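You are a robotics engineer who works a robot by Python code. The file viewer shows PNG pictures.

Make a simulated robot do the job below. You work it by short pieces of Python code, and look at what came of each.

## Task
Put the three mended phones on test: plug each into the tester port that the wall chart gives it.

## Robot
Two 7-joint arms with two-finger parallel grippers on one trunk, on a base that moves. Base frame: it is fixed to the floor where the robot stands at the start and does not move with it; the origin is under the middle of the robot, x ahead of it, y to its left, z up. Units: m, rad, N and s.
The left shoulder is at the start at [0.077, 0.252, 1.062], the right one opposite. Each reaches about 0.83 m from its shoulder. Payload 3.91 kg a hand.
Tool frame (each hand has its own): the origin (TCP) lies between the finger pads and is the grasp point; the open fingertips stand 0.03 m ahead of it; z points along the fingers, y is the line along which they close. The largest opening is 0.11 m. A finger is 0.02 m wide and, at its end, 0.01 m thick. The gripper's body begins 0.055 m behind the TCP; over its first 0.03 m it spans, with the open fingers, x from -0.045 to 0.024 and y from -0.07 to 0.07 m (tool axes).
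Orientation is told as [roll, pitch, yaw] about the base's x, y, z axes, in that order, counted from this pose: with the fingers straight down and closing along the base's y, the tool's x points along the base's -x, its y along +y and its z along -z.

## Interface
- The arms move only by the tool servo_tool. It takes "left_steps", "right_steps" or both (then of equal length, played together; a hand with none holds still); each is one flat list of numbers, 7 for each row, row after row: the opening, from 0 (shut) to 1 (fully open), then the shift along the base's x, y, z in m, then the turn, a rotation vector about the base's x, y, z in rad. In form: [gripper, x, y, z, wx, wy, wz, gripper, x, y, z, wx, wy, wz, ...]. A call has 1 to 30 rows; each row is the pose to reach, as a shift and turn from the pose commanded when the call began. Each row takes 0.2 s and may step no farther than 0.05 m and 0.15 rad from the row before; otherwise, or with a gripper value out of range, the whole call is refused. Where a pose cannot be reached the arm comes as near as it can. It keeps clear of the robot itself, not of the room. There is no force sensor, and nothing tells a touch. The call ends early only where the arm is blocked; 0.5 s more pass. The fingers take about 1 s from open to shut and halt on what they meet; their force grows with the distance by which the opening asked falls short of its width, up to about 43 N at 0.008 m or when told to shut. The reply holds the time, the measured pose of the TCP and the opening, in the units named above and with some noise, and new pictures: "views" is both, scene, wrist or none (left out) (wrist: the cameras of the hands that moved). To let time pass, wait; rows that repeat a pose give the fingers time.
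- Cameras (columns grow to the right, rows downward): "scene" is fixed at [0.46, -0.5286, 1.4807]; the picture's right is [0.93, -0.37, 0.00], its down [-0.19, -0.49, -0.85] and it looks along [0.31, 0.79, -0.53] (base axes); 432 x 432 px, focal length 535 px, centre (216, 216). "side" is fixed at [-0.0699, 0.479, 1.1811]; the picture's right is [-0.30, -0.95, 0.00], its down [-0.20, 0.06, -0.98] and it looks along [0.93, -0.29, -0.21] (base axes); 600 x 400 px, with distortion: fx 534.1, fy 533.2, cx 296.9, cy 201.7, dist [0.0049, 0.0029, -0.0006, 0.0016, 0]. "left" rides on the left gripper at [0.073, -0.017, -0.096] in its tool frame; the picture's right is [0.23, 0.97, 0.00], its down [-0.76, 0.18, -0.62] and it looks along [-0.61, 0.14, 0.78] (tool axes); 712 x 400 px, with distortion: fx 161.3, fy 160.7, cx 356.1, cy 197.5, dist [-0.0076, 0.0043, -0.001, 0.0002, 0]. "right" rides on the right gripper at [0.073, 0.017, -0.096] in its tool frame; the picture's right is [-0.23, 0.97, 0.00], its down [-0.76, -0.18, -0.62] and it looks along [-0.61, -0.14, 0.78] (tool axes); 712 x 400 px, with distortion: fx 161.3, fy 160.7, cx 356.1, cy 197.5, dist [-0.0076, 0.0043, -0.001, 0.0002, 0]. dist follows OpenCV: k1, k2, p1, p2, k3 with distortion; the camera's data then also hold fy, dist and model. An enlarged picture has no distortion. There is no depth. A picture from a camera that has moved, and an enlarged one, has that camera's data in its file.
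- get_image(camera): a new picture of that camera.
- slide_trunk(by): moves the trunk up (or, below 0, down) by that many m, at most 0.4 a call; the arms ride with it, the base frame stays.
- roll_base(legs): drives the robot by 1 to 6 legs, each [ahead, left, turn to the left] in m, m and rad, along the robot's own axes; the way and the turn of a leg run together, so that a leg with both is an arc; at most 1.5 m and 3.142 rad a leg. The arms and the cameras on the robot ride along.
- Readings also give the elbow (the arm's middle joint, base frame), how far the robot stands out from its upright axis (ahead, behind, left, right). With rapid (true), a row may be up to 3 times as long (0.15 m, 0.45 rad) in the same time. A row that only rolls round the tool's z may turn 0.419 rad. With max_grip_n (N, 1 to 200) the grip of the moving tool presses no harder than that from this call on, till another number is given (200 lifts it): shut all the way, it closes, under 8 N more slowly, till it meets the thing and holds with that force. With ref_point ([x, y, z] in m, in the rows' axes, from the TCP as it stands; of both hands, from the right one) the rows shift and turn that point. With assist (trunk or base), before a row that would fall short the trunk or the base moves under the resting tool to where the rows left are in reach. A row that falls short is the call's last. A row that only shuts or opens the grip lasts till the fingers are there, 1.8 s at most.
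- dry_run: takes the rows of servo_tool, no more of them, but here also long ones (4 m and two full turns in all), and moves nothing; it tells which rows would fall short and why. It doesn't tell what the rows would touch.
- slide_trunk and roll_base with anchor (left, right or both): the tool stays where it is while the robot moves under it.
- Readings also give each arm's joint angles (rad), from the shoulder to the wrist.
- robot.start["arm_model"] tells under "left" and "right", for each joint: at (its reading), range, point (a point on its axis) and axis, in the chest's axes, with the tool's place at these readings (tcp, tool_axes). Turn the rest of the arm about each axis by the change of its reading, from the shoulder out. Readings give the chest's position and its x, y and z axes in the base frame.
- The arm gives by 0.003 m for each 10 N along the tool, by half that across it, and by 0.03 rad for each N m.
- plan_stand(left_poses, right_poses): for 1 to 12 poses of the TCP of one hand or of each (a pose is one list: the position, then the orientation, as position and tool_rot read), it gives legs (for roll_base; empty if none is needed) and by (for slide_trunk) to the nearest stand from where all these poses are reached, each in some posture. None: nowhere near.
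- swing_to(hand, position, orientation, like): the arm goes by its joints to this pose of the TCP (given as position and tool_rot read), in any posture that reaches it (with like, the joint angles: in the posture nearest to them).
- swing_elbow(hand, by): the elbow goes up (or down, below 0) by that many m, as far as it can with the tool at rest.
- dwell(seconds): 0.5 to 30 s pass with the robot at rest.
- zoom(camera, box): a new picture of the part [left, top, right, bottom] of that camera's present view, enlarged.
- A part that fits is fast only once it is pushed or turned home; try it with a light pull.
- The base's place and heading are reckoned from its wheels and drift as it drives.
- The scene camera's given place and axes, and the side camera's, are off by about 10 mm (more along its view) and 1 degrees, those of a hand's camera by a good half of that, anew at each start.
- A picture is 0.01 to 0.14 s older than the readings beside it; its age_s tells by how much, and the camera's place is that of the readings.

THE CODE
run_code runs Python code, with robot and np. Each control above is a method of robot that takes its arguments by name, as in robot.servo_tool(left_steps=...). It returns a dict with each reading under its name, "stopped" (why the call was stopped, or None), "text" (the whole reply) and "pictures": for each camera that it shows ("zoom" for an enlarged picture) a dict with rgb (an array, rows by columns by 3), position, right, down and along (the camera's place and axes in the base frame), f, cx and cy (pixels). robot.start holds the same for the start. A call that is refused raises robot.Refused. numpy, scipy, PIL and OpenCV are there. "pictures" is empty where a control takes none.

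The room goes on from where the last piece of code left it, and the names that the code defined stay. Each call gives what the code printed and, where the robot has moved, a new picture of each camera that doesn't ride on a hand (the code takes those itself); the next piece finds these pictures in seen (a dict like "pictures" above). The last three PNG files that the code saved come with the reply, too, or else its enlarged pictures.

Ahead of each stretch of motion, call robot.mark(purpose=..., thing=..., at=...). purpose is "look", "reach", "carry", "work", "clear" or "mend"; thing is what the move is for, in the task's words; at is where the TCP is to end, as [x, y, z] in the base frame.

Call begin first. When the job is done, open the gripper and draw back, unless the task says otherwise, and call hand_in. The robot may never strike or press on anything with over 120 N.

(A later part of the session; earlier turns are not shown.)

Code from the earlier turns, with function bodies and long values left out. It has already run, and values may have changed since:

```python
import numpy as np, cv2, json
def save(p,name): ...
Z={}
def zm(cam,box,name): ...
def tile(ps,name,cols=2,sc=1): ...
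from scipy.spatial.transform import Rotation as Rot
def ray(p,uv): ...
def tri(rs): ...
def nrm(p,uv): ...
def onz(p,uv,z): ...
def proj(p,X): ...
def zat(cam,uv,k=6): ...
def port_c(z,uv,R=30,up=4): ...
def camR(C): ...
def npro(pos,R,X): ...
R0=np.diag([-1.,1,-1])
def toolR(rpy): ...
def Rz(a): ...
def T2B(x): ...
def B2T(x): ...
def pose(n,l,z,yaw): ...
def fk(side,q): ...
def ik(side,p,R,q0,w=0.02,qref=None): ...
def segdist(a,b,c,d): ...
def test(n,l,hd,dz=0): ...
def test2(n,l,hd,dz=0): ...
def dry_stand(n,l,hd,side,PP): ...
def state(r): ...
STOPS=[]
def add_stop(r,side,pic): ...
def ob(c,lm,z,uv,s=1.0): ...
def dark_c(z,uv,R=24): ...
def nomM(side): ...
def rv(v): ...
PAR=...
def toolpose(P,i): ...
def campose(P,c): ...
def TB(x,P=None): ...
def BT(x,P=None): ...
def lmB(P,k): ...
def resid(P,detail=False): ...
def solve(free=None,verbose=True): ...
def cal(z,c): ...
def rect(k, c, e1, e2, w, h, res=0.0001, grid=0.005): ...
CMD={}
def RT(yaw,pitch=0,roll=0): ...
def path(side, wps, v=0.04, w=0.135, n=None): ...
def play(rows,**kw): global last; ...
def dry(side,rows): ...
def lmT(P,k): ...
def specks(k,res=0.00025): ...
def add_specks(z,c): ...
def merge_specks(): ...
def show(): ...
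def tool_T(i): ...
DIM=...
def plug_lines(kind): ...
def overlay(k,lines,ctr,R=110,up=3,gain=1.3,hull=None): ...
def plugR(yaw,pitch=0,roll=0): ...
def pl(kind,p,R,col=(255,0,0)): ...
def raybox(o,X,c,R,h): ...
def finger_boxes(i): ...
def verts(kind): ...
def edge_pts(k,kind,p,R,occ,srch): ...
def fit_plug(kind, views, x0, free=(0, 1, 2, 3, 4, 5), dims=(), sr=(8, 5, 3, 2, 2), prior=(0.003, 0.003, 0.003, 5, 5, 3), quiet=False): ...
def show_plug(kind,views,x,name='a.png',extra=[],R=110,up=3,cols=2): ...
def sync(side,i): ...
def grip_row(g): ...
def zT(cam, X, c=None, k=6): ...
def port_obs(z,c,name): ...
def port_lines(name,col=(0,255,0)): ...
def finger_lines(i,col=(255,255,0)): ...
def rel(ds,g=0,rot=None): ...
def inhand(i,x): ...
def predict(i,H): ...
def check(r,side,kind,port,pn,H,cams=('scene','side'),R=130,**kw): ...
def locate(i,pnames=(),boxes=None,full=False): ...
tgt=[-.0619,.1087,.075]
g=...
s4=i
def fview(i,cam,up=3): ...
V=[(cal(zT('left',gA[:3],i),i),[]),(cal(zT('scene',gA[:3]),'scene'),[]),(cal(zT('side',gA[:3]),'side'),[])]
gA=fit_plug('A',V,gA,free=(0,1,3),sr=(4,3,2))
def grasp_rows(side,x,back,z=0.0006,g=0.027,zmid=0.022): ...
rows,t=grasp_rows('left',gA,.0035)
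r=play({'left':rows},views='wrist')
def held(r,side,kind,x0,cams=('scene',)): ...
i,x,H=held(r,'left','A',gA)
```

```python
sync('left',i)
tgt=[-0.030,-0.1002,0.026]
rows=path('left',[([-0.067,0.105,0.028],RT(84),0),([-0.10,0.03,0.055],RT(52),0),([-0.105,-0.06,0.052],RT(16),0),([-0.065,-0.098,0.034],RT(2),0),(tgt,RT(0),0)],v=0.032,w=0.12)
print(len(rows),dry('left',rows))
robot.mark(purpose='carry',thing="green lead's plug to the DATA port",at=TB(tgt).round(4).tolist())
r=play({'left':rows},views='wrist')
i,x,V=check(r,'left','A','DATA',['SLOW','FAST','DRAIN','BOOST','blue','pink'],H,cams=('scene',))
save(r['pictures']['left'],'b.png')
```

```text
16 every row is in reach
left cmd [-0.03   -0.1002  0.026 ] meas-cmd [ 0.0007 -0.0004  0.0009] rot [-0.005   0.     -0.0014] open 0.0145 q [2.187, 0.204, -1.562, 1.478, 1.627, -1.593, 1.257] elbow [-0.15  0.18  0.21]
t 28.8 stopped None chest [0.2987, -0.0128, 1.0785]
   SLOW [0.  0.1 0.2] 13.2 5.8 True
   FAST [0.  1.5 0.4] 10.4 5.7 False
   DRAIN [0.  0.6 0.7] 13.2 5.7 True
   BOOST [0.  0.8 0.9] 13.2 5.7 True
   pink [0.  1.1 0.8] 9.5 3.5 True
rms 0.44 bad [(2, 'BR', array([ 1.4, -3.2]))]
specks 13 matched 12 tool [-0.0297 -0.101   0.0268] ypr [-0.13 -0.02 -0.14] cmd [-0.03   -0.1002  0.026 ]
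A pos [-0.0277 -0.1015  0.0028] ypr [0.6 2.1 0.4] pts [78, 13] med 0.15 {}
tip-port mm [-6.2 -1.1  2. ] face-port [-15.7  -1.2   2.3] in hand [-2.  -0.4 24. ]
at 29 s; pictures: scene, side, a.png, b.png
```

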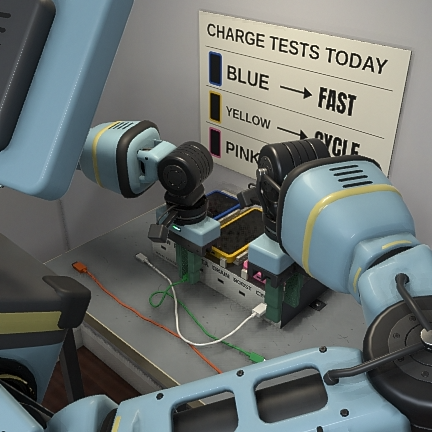

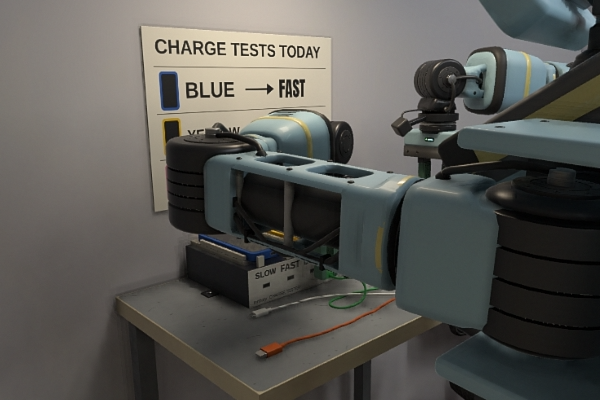

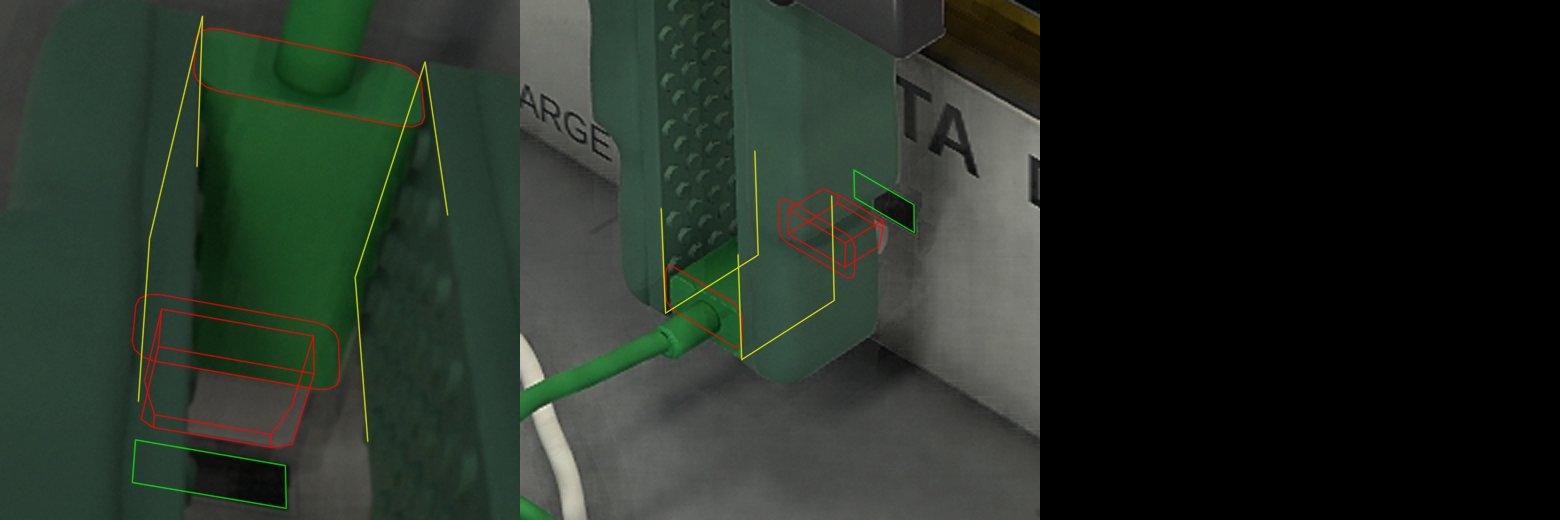

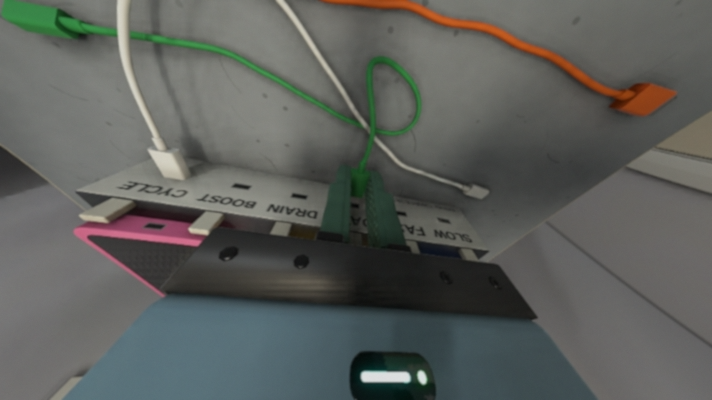

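```python
p,R=tool_T(i); x0=np.r_[p+R@[-.003,0,.0262],0,0,0]
x=fit_plug('A',V,x0,free=(0,1),sr=(4,3,2))
V.append((cal(zT('side',x[:3]),'side'),[]))
H=inhand(i,x); print(H[0],'tip-port',((x[:3]+[.0215,0,0]-lmT(PAR,'DATA'))*1000).round(1))
tile([overlay(k,pl('A',x[:3],plugR(*x[3:]))+port_lines('DATA'),x[:3]+[.004,0,0],R=R_,up=u_,gain=1.8) for (k,_),R_,u_ in zip(V,(135,90,90),(2,6,6))],'a.png',cols=3)
```

```text
A pos [-0.0264 -0.101   0.0006] ypr [0. 0. 0.] pts [60, 13] med 0.33 {}
[-0.00325133  0.00003775  0.0262    ] tip-port [-4.9 -0.9  0.6]
at 29 s; pictures: none, as the robot has not moved
```

View /workdir/runs/start0/a.png

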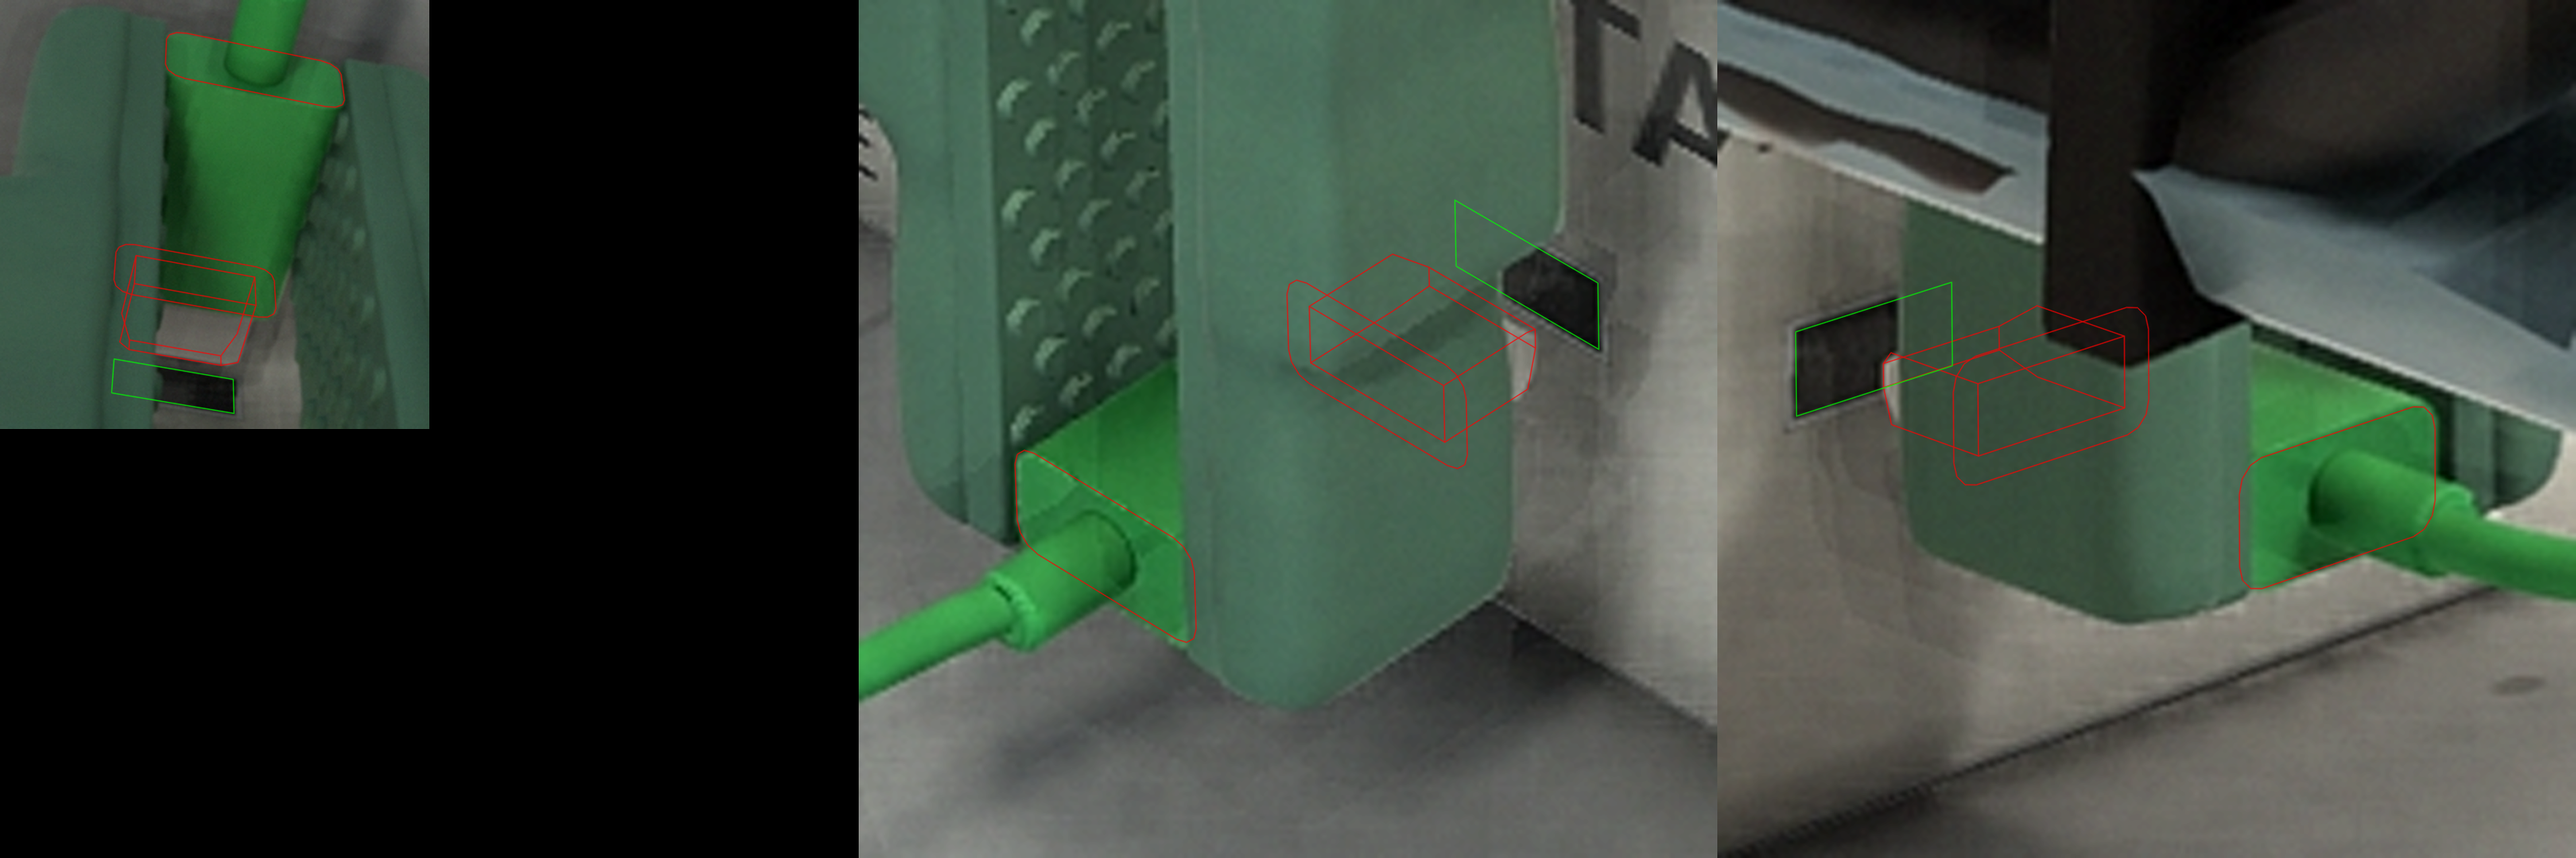

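```python
def check2(r,side,kind,port,pn,H,cams=('scene','side'),free=(0,1),gain=1.6):
    i=add_stop(r,side,r['pictures'][side]); locate(i,pn)
    x0=predict(i,H); fb=finger_boxes(i); P=lmT(PAR,port); blk=[(P+[.05,0,0],np.eye(3),np.array([.05,.03,.03 if kind=='A' else .005]))]
    V=[(cal(zT(side,x0[:3]+[.004,0,0],i),i),fb+blk)]+[(cal(zT(c,x0[:3]),c),fb+blk) for c in cams]
    x=fit_plug(kind,V[:1],x0,free=free,sr=(4,3,2)); Rp_=plugR(*x[3:]); d=DIM[kind]
    print('tip-port mm',((x[:3]+Rp_@[d['L']/2+d['ml'],0,0]-P)*1000).round(1),'face-port',((x[:3]+Rp_@[d['L']/2,0,0]-P)*1000).round(1),'in hand',(inhand(i,x)[0]*1000).round(1))
    tile([overlay(k,pl(kind,x[:3],plugR(*x[3:]))+port_lines(port),x[:3]+[.004,0,0],R=R_,up=u_,gain=gain) for (k,_),R_,u_ in zip(V,(135,90,90),(2,3,3))],'a.png',cols=3)
    return i,x,V
def lag(r,side): return (BT(r[side+'_position'])-BT(CMD[side]['p']))[0]
robot.mark(purpose='work',thing="green lead's plug into the DATA port",at=TB([-0.0153,-0.1002,0.0262]).round(4).tolist())
r=play({'left':rel([[.002,.0008,-.0005],[.0045,.0008,-.0005],[.007,.0008,-.0005],[.0095,.0008,-.0005]])},views='wrist')
if lag(r,'left')>-0.0025:
    r=play({'left':rel([[.003,0,0],[.006,0,-.0002],[.0085,0,-.0004],[.0102,0,-.0005]])},views='wrist')
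i,x,V=check2(r,'left','A','DATA',['SLOW','DRAIN','BOOST','pink'],H)
```

```text
left cmd [-0.0205 -0.0994  0.0255] meas-cmd [-0.0022 -0.0017  0.0007] rot [ 0.001   0.005  -0.0034] open 0.0145 q [2.183, 0.192, -1.562, 1.438, 1.627, -1.6, 1.227] elbow [-0.15  0.18  0.2 ]
t 30.0 stopped None chest [0.2985, -0.013, 1.0785]
left cmd [-0.0103 -0.0994  0.025 ] meas-cmd [-0.0039 -0.0011  0.0003] rot [ 0.004   0.014  -0.0054] open 0.0145 q [2.18, 0.176, -1.559, 1.386, 1.63, -1.609, 1.19] elbow [-0.15  0.17  0.2 ]
t 31.1 stopped None chest [0.2966, -0.0123, 1.0766]
   SLOW [ 0.  -0.8 -0.5] 13.4 5.9 True
   DRAIN [ 0.   0.1 -0.6] 13.3 5.7 True
   BOOST [ 0.   0.2 -0.6] 13.3 5.8 True
   pink [ 0.   0.2 -0.8] 9.6 3.7 True
rms 0.44 bad [(2, 'BR', array([ 1.4, -3.2]))]
specks 8 matched 8 tool [-0.0145 -0.1004  0.0263] ypr [-0.25  0.84  0.26] cmd [-0.0103 -0.0994  0.025 ]
A pos [-0.0117 -0.1001  0.0001] ypr [-0.1  0.9  0.4] pts [15] med 0.03 {}
tip-port mm [ 9.8  0.  -0.3] face-port [ 0.3  0.1 -0.1] in hand [-3.2  0.2 26.2]
at 31 s; pictures: scene, side, a.png
```

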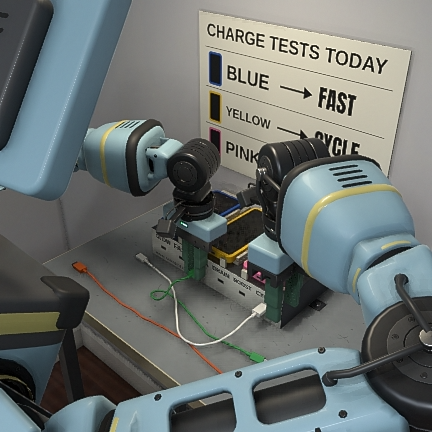

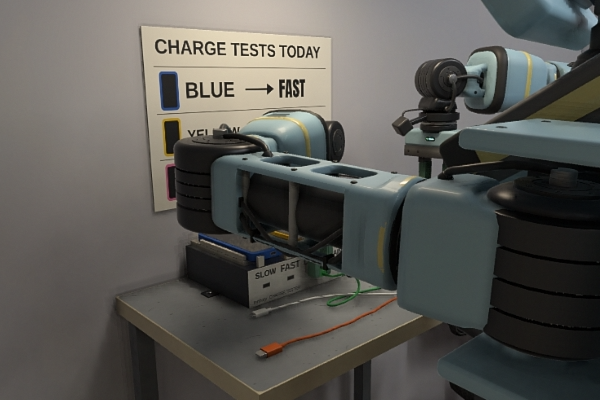

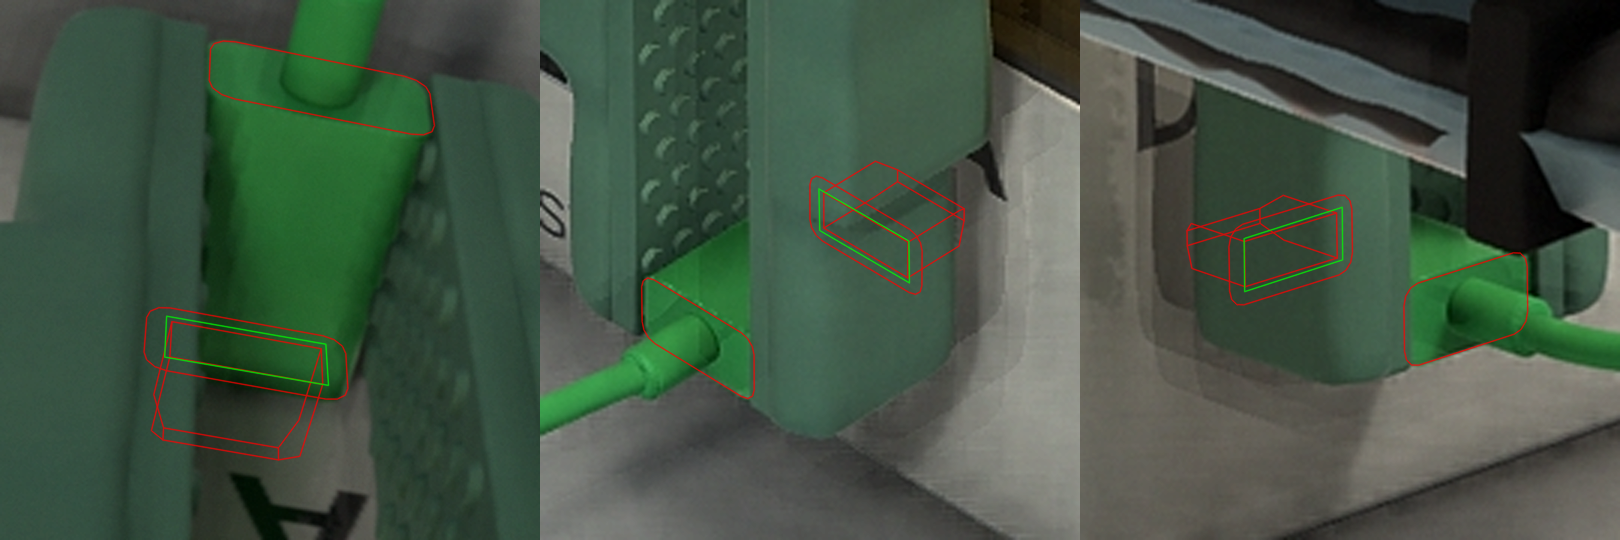

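```python
robot.mark(purpose='work',thing="light pull on the plug in DATA",at=TB([-0.0153,-0.1002,0.0262]).round(4).tolist())
r=play({'left':rel([[-.0035,0,.0003],[-.0066,0,.0005]])},views='wrist')
i,x,V=check2(r,'left','A','DATA',['SLOW','DRAIN','BOOST','pink'],H)
# the small plugs
V2=[(cal(zT('scene',[-.0286,.035,-.027]),'scene'),[]),(cal(zT('side',[-.0286,.035,-.027]),'side'),[]),(cal(zT('left',[-.0286,.035,-.027],i),i),[])]
wC=fit_plug('C',V2,[-.0295,.0340,-.0268,89,0,0],free=(0,1,3),sr=(8,5,3,2))
show_plug('C',V2,wC,name='b.png',R=70,up=4,cols=3)
```

```text
left cmd [-0.0169 -0.0994  0.0255] meas-cmd [ 0.0023 -0.001  -0.0005] rot [ 0.002  -0.     -0.0054] open 0.0145 q [2.18, 0.188, -1.557, 1.415, 1.618, -1.6, 1.21] elbow [-0.15  0.18  0.2 ]
t 31.9 stopped None chest [0.2989, -0.0115, 1.0783]
   SLOW [ 0.  -1.  -0.1] 13.3 6.0 True
   DRAIN [ 0.  0. -1.] 13.3 5.7 True
   BOOST [ 0.  -0.  -1.2] 13.4 5.8 True
   pink [ 0.  -0.2 -1.4] 9.6 3.7 True
rms 0.43 bad [(2, 'BR', array([ 1.4, -3.2]))]
specks 10 matched 10 tool [-0.0149 -0.1003  0.026 ] ypr [-0.13 -0.04 -0.01] cmd [-0.0169 -0.0994  0.0255]
A pos [-0.0117 -0.1002 -0.0002] ypr [ 0.  -0.   0.1] pts [16] med 0.03 {}
tip-port mm [ 9.8  0.  -0.2] face-port [ 0.3  0.  -0.2] in hand [-3.2  0.2 26.2]
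C pos [-0.0276  0.0356 -0.0268] ypr [84.7  0.   0. ] pts [55, 64, 114] med 0.36 {}
at 32 s; pictures: scene, side, a.png, b.png
```

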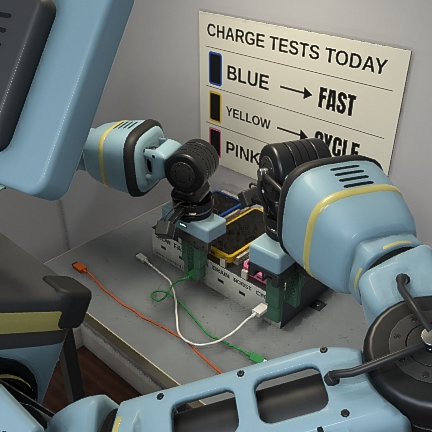

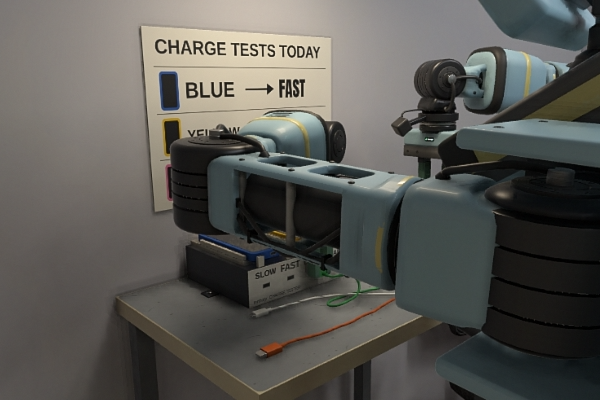

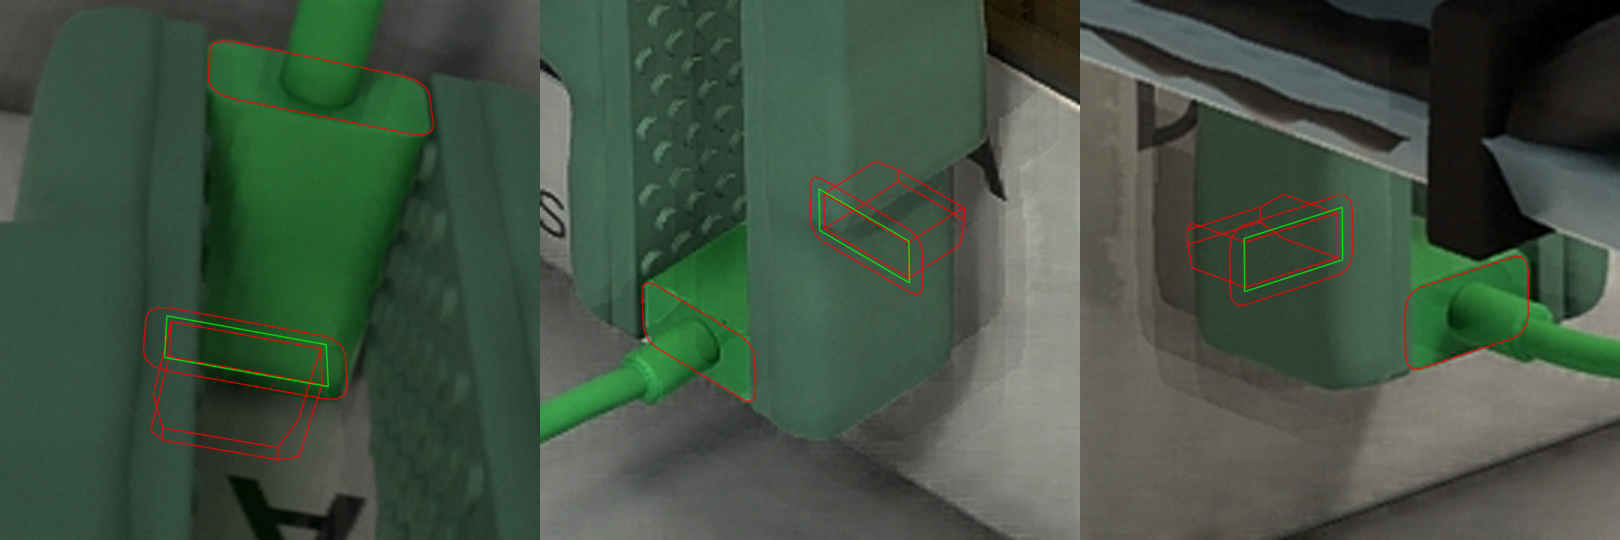

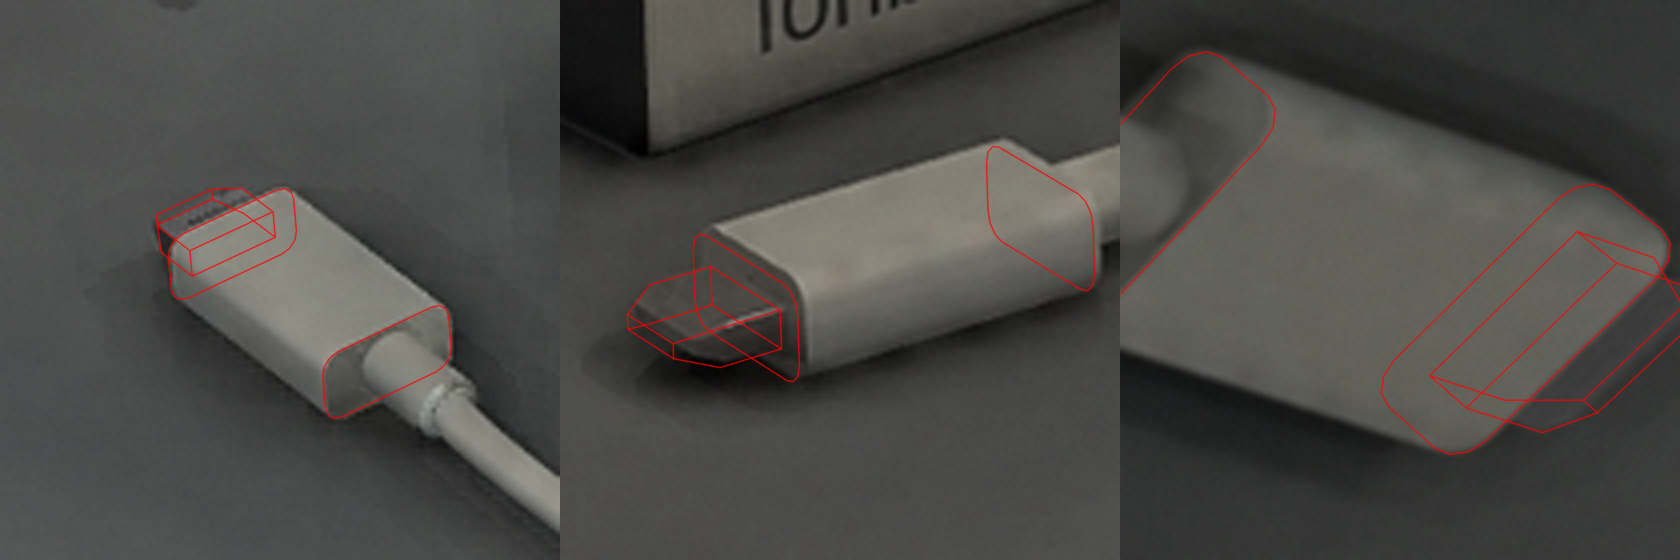

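```python
solve(verbose=False); show()
c0=BT(CMD['left']['p']); tgt=[-0.031,0.0306,0.020]
op=grip_row(0.026/.11); CMD['left']['g']=0.026/.11
rows=np.vstack([op,path('left',[(c0+[-.003,0,.022],RT(0),.026),([-0.05,-0.065,0.068],RT(28),.024),([-0.048,0.015,0.045],RT(72),.021),(tgt,RT(84.7),.021)],v=.035,w=.13)])
print(len(rows),dry('left',rows))
robot.mark(purpose='clear',thing="green lead's plug in DATA",at=TB(c0+[-.003,0,.022]).round(4).tolist())
def play_split(side,rows,k,mark2,**kw):
    pass
robot.mark(purpose='reach',thing="white lead's phone plug",at=TB(tgt).round(4).tolist())
r=play({'left':rows},views='wrist')
i=add_stop(r,'left',r['pictures']['left']); locate(i,[],boxes=[[180,0,358,100],[356,0,534,100],[150,90,328,190],[384,90,562,190]])
fb=finger_boxes(i)
V2=[(cal(zT('left',wC[:3],i),i),fb),(cal(zT('scene',wC[:3]),'scene'),fb),(cal(zT('side',wC[:3]),'side'),fb)]
wC=fit_plug('C',V2[:2],wC,free=(0,1,3),sr=(5,3,2))
show_plug('C',V2,wC,R=130,up=2,cols=3,extra=finger_lines(i))
tile([zm('scene',[110,170,230,290],'w1'),r['pictures']['left']],'b.png',sc=1.4)
```

```text
rms 0.41 bad [(2, 'BR', array([ 1.4, -3.3])), (2, 'BL', array([-1.1, -3. ]))]
T [0.7015 0.2986 0.8799 0.4302]
pitch [0.0501]
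left [-0.     -0.0025  0.0051 -0.0075 -0.0036  0.0003]
right [-0.0005 -0.0004  0.0016 -0.0038 -0.0074 -0.0085]
fing [0.0097 0.0296 0.0009]
ph [ 0.006   0.0469 -0.02   -0.1252 -0.2303]
box [ 0.0339  0.0312 -0.0287]
zt [-0.03]
15 every row is in reach
left cmd [-0.031   0.0306  0.02  ] meas-cmd [ 0.0008 -0.0015  0.0008] rot [-0.003   0.0003 -0.0065] open 0.021 q [2.208, 0.56, -1.606, 1.707, 1.639, -1.567, 2.599] elbow [-0.19  0.3   0.21]
t 36.0 stopped None chest [0.2983, -0.0111, 1.0764]
rms 0.41 bad [(2, 'BR', array([ 1.4, -3.3])), (2, 'BL', array([-1.1, -3. ]))]
specks 4 matched 4 tool [-0.03    0.0304  0.0211] ypr [84.37  0.21  0.  ] cmd [-0.031   0.0306  0.02  ]
C pos [-0.0278  0.0355 -0.0268] ypr [84.5  0.   0. ] pts [121, 31] med 0.38 {}
at 36 s; pictures: scene, side, a.png, b.png
```

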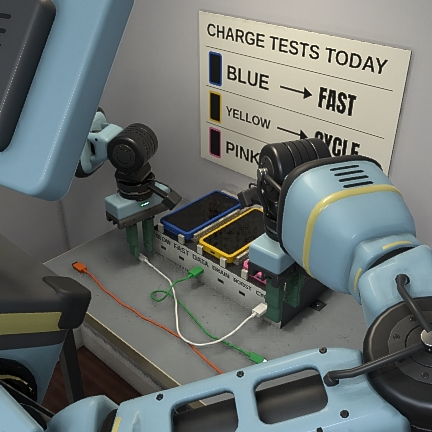

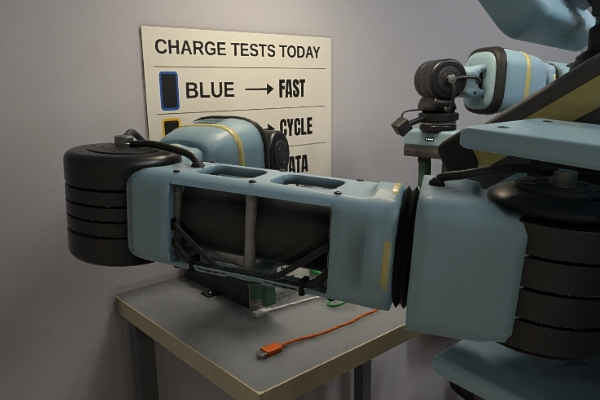

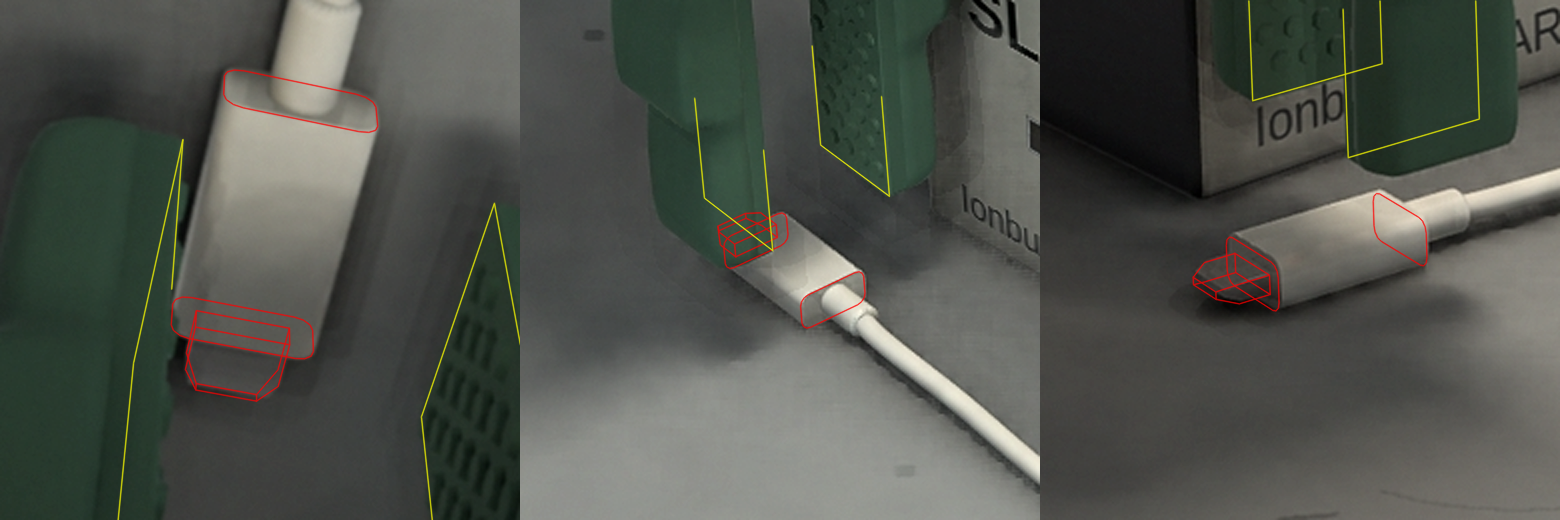

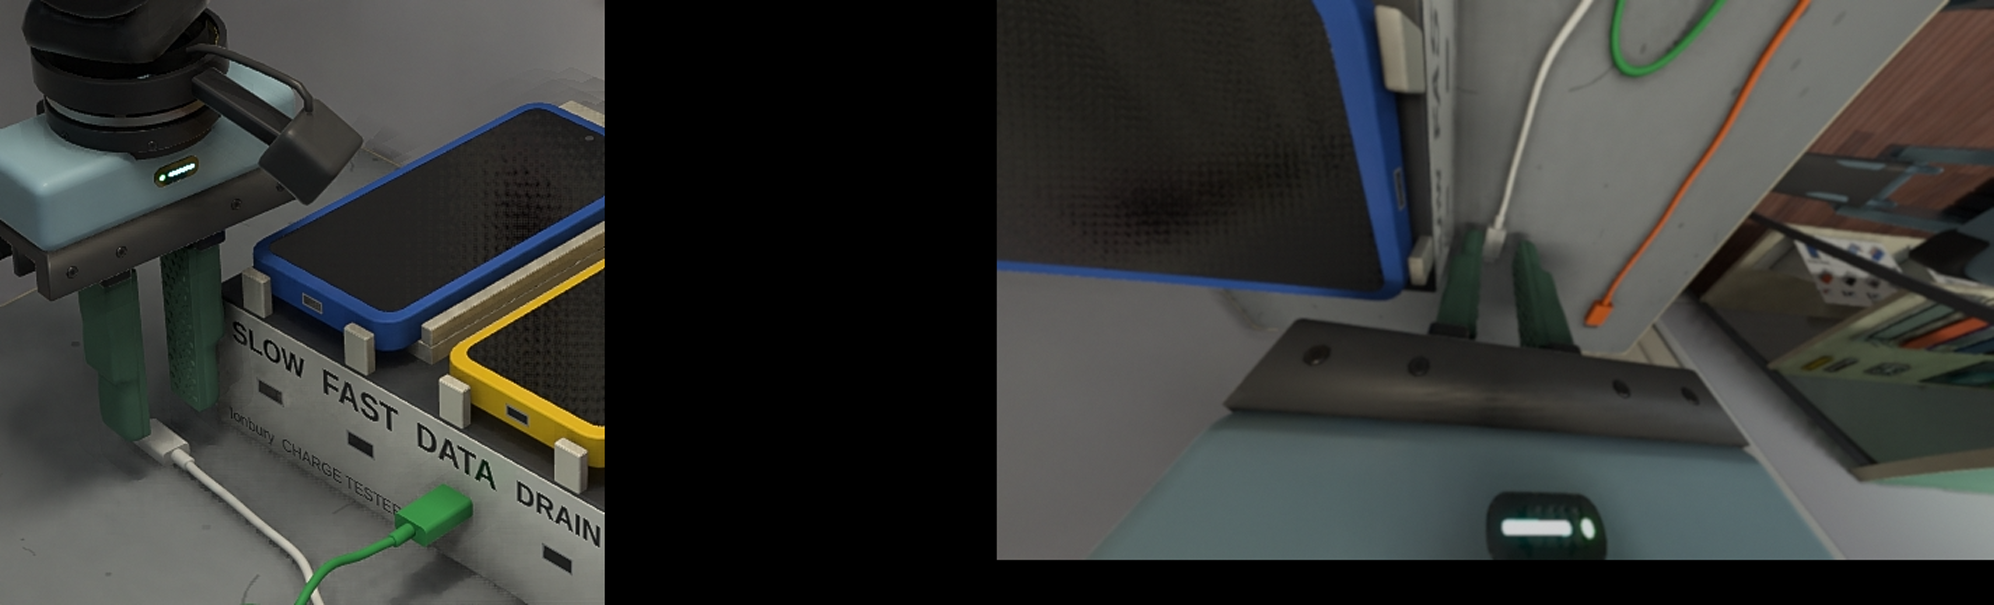

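```python
x=fit_plug('C',V2,wC,free=(0,1,2,3),dims=('L','W','H'),sr=(4,3,2,2))
show_plug('C',V2,x,R=90,up=3,cols=3)
p,R=tool_T(i)
kl=cal(r['pictures']['left'],i); ks=cal(Z['w1'],'scene')
X,e=tri([ray(kl,((1668-997)/1.4,357/1.4)),ray(ks,(52/1.4,298/1.4))]); print('rail corner',(R.T@(X-p)).round(4),e)
# heights of phone and post
def onn(k,uv,n):
    o,d=ray(k,uv); return o+d*(n-o[0])/d[0]
print('post',onn(ks,(243/1.4,272/1.4),0.001).round(4),onn(ks,(262/1.4,283/1.4),0.001).round(4),onn(ks,(345/1.4,328/1.4),0.001).round(4),onn(ks,(366/1.4,340/1.4),0.001).round(4))
print('phone top edge',onn(ks,(312/1.4,288/1.4),0.0065).round(4),'bottom',onn(ks,(312/1.4,317/1.4),0.0065).round(4))
```

```text
C pos [-0.0278  0.0352 -0.0265] ypr [84.6  0.   0. ] pts [120, 32, 75] med 0.14 {'L': np.float64(0.0221), 'W': np.float64(0.0125), 'H': np.float64(0.0067)}
rail corner [ 0.0189  0.0516 -0.0515] [np.float64(0.002111334158216191), np.float64(0.0021113341582161306)]
post [0.001  0.0129 0.0488] [0.001  0.0022 0.0485] [ 0.001  -0.043   0.0487] [ 0.001  -0.0541  0.0485]
phone top edge [ 0.0065 -0.0197  0.0533] bottom [ 0.0065 -0.0189  0.0401]
at 36 s; pictures: a.png
```

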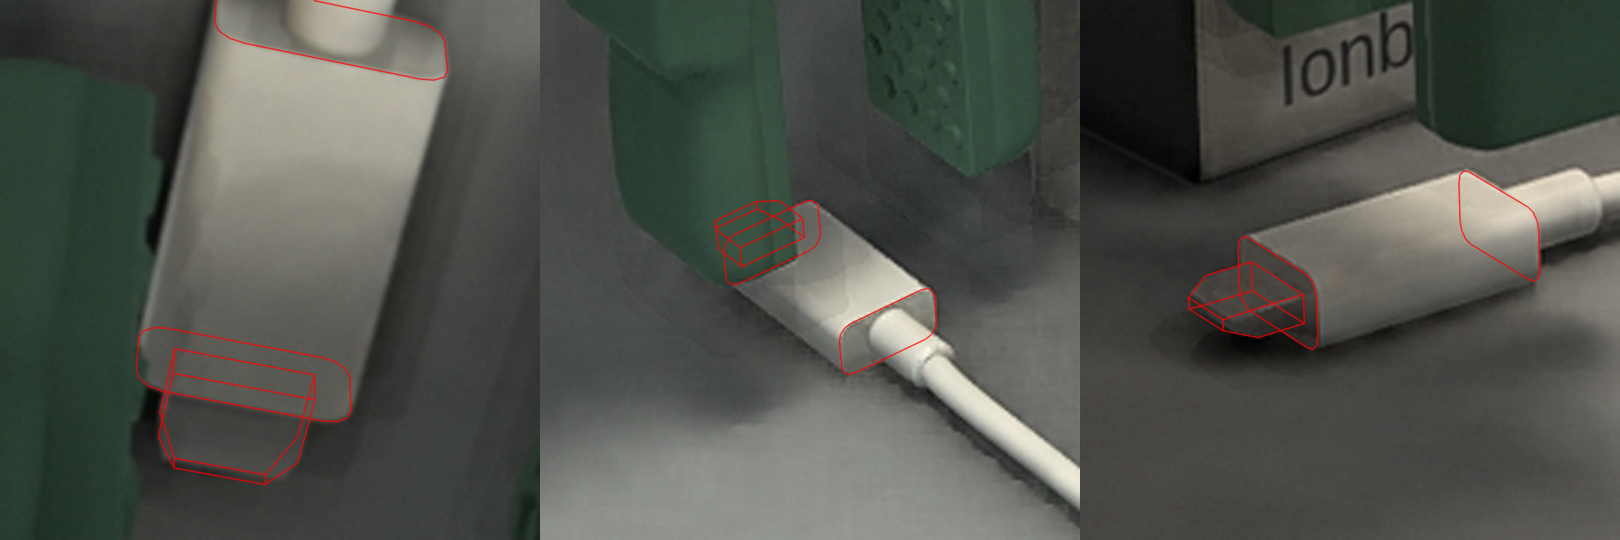

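```python
wC=x; DIM['C'].update(L=.022,W=.0125,H=.0067)
tile([zm('scene',[105,175,177,247],'w2'),zm('left',[420,235,539,302],'w3'),zm('left',[180,215,330,299],'w4')],'a.png',cols=2,sc=1.4)
```

```text
at 36 s; pictures: a.png
```

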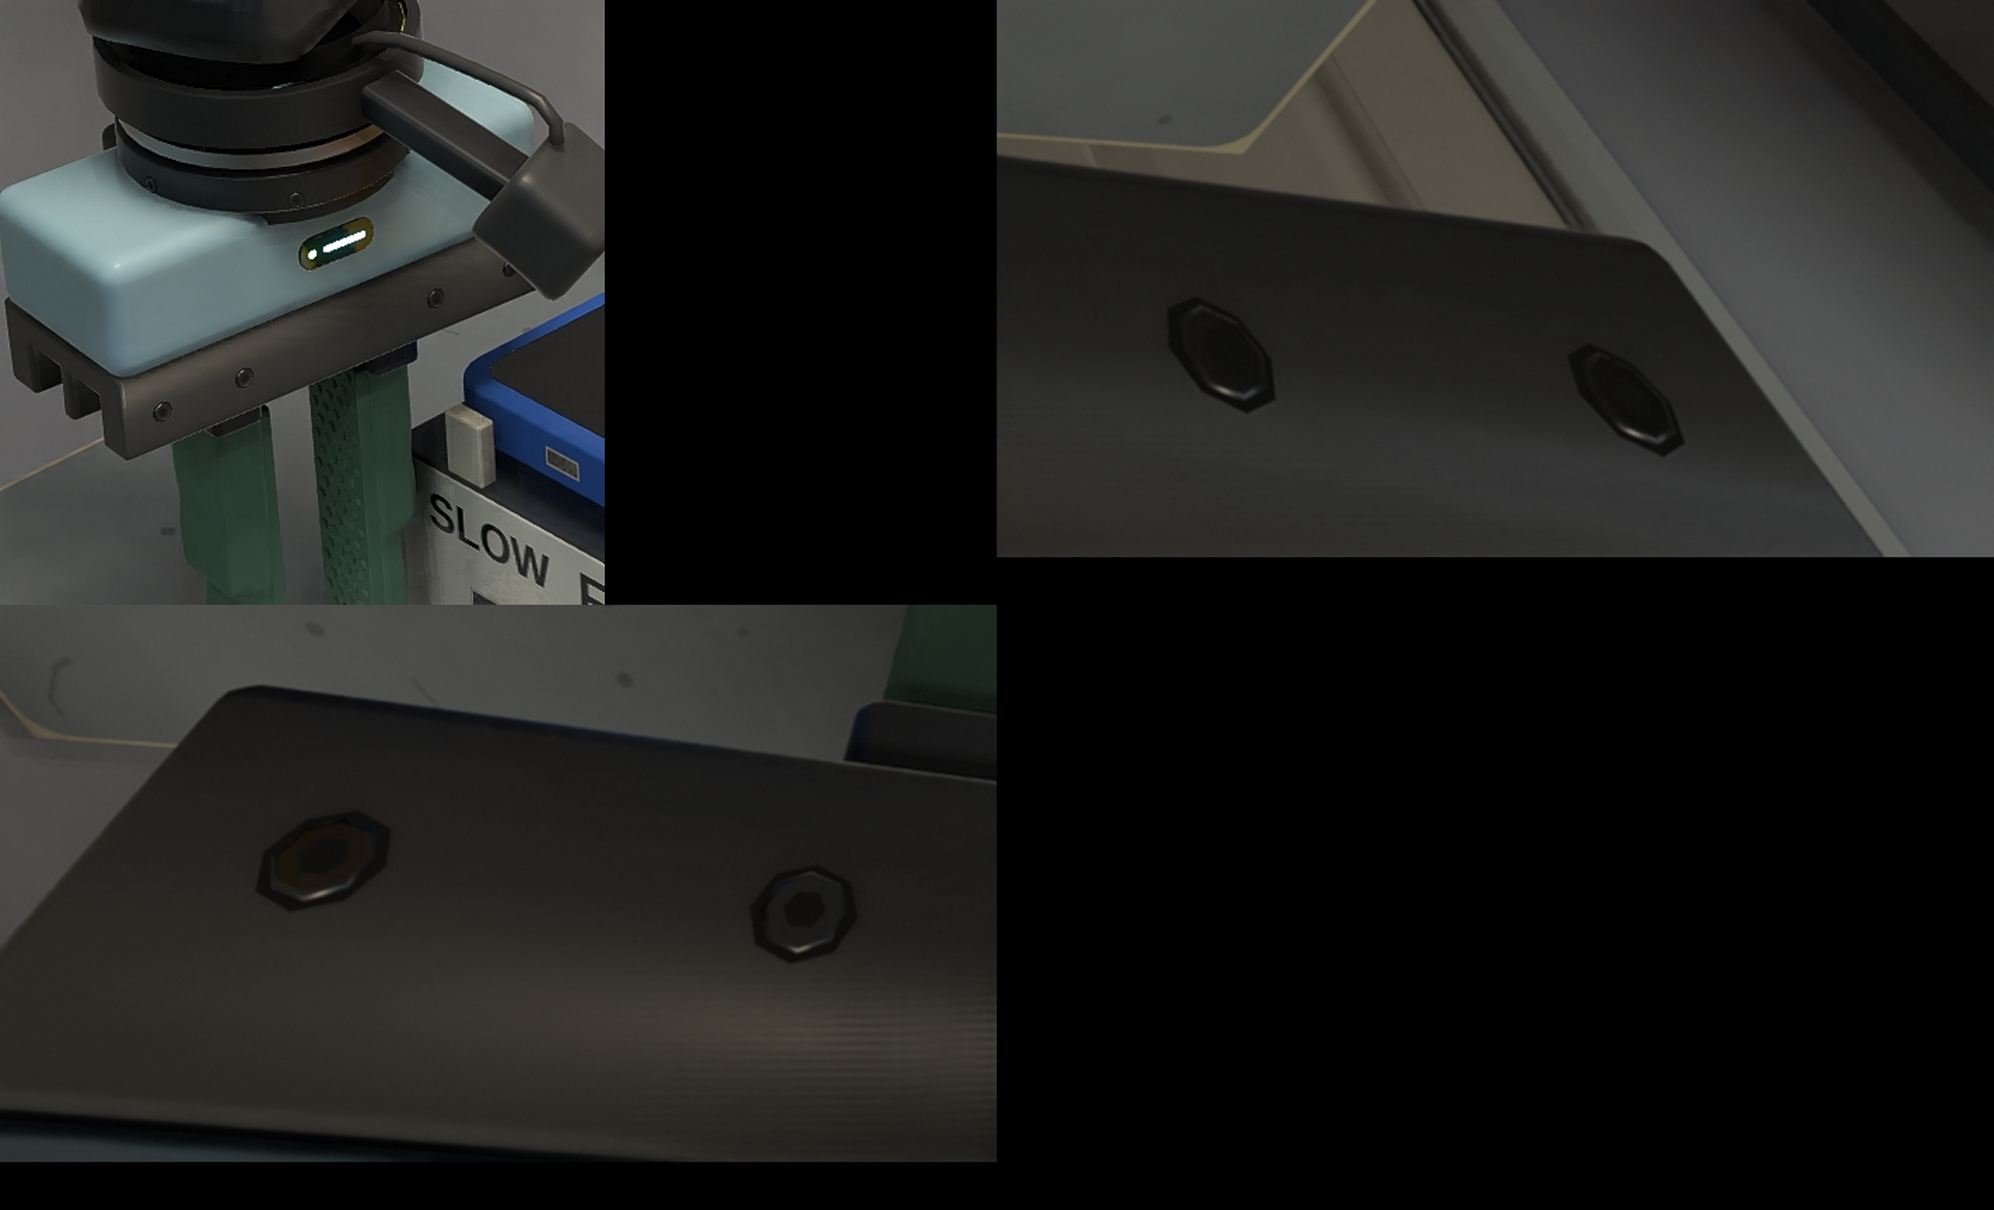

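```python
k2,k3,k4=cal(Z['w2'],'scene'),cal(Z['w3'],i),cal(Z['w4'],i); f=1.4
for a,(k,b) in [((162,411),(k3,(1627-997,400))),((244,377),(k3,(1222-997,354))),((435,298),(k4,(804,914-605))),((509,268),(k4,(323,861-605)))]:
    X,e=tri([ray(k2,np.array(a)/f),ray(k,np.array(b)/f)]); print((R.T@(X-p)).round(4),np.round(e,4))
def on_toolx(k,uv,x):
    o,d=ray(k,np.array(uv)/f); o=R.T@(o-p); d=R.T@d; return (o+d*(x-o[0])/d[0]).round(4)
xx=(R.T@(X-p))[0]
print(on_toolx(k3,(1640-997,241),xx),on_toolx(k4,(255,686-605),xx),on_toolx(k2,(128,459),xx))
print('phone top', [onn(k2,np.array(uv)/f,n).round(4) for uv,n in [((562,426),.006),((562,463),.006)]], [onz(k2,np.array(uv)/f,.0533).round(4) for uv in [(466,370),(530,326),(491,372)]])
```

```text
[ 0.0234  0.0458 -0.0645] [0. 0.]
[ 0.0235  0.0251 -0.0645] [0. 0.]
[ 0.0235 -0.0253 -0.0645] [0. 0.]
[ 0.0231 -0.046  -0.0642] [0.0003 0.0003]
[ 0.0231  0.0539 -0.0558] [ 0.0231 -0.0542 -0.0557] [ 0.0231  0.055  -0.0562]
phone top [array([ 0.006 , -0.0205,  0.0571]), array([ 0.006 , -0.0199,  0.047 ])] [array([0.0112, 0.0175, 0.0533]), array([0.0344, 0.0211, 0.0533]), array([0.0145, 0.0126, 0.0533])]
at 36 s; pictures: none, as the robot has not moved
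```

```python
sync('left',i)
t=np.array([-0.0286,0.0302,0.0005])
rows=path('left',[([-0.0288,0.0302,0.010],RT(84.6),.021),(t,RT(84.6),.021)],v=0.011)
cl=rows[-1].copy(); cl[0]=0; rows=np.vstack([rows,cl])
robot.mark(purpose='reach',thing="white lead's phone plug",at=TB(t).round(4).tolist())
r=play({'left':rows},views='wrist')
def held(r,side,kind,x0,cams=('scene','side')):
    i=add_stop(r,side,r['pictures'][side]); locate(i,[],boxes=[[180,0,358,100],[356,0,534,100],[150,90,328,190],[384,90,562,190]])
    fb=finger_boxes(i); V=[(cal(zT(side,x0[:3],i),i),fb)]+[(cal(zT(c,x0[:3]),c),fb) for c in cams]
    x0=x0.copy(); p,R=tool_T(i); x0[:3]-=R[:,1]*((x0[:3]-p)@R[:,1]); x0[3]=Rot.from_matrix(R@R0.T).as_euler('ZYX',degrees=True)[0]
    x=fit_plug(kind,V[:1],x0,free=(0,1),sr=(5,3,2)); H=inhand(i,x); print('in hand',(H[0]*1000).round(1))
    tile([overlay(k,pl(kind,x[:3],plugR(*x[3:]))+finger_lines(i),x[:3]+plugR(*x[3:])@[.004,0,0],R=R_,up=u_,gain=1.5) for (k,_),R_,u_ in zip(V,(135,90,90),(2,3,3))],'a.png',cols=3)
    return i,x,H
i,x,H=held(r,'left','C',wC)
```

```text
left cmd [-0.0286  0.0302  0.0005] meas-cmd [0.0005 0.0004 0.0008] rot [-0.001   0.0001  0.0042] open 0.0113 q [2.194, 0.559, -1.644, 1.705, 1.62, -1.522, 2.604] elbow [-0.19  0.29  0.2 ]
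t 37.6 stopped None chest [0.2991, -0.0115, 1.0769]
rms 0.41 bad [(2, 'BR', array([ 1.4, -3.3])), (2, 'BL', array([-1.1, -3. ]))]
specks 3 matched 3 tool [-0.0286  0.0305  0.0002] ypr [84.83  0.1  -0.01] cmd [-0.0286  0.0302  0.0005]
C pos [-0.0281  0.0354 -0.0265] ypr [84.8  0.   0. ] pts [33] med 0.24 {}
in hand [-4.9 -0.1 26.7]
at 38 s; pictures: scene, side, a.png
```

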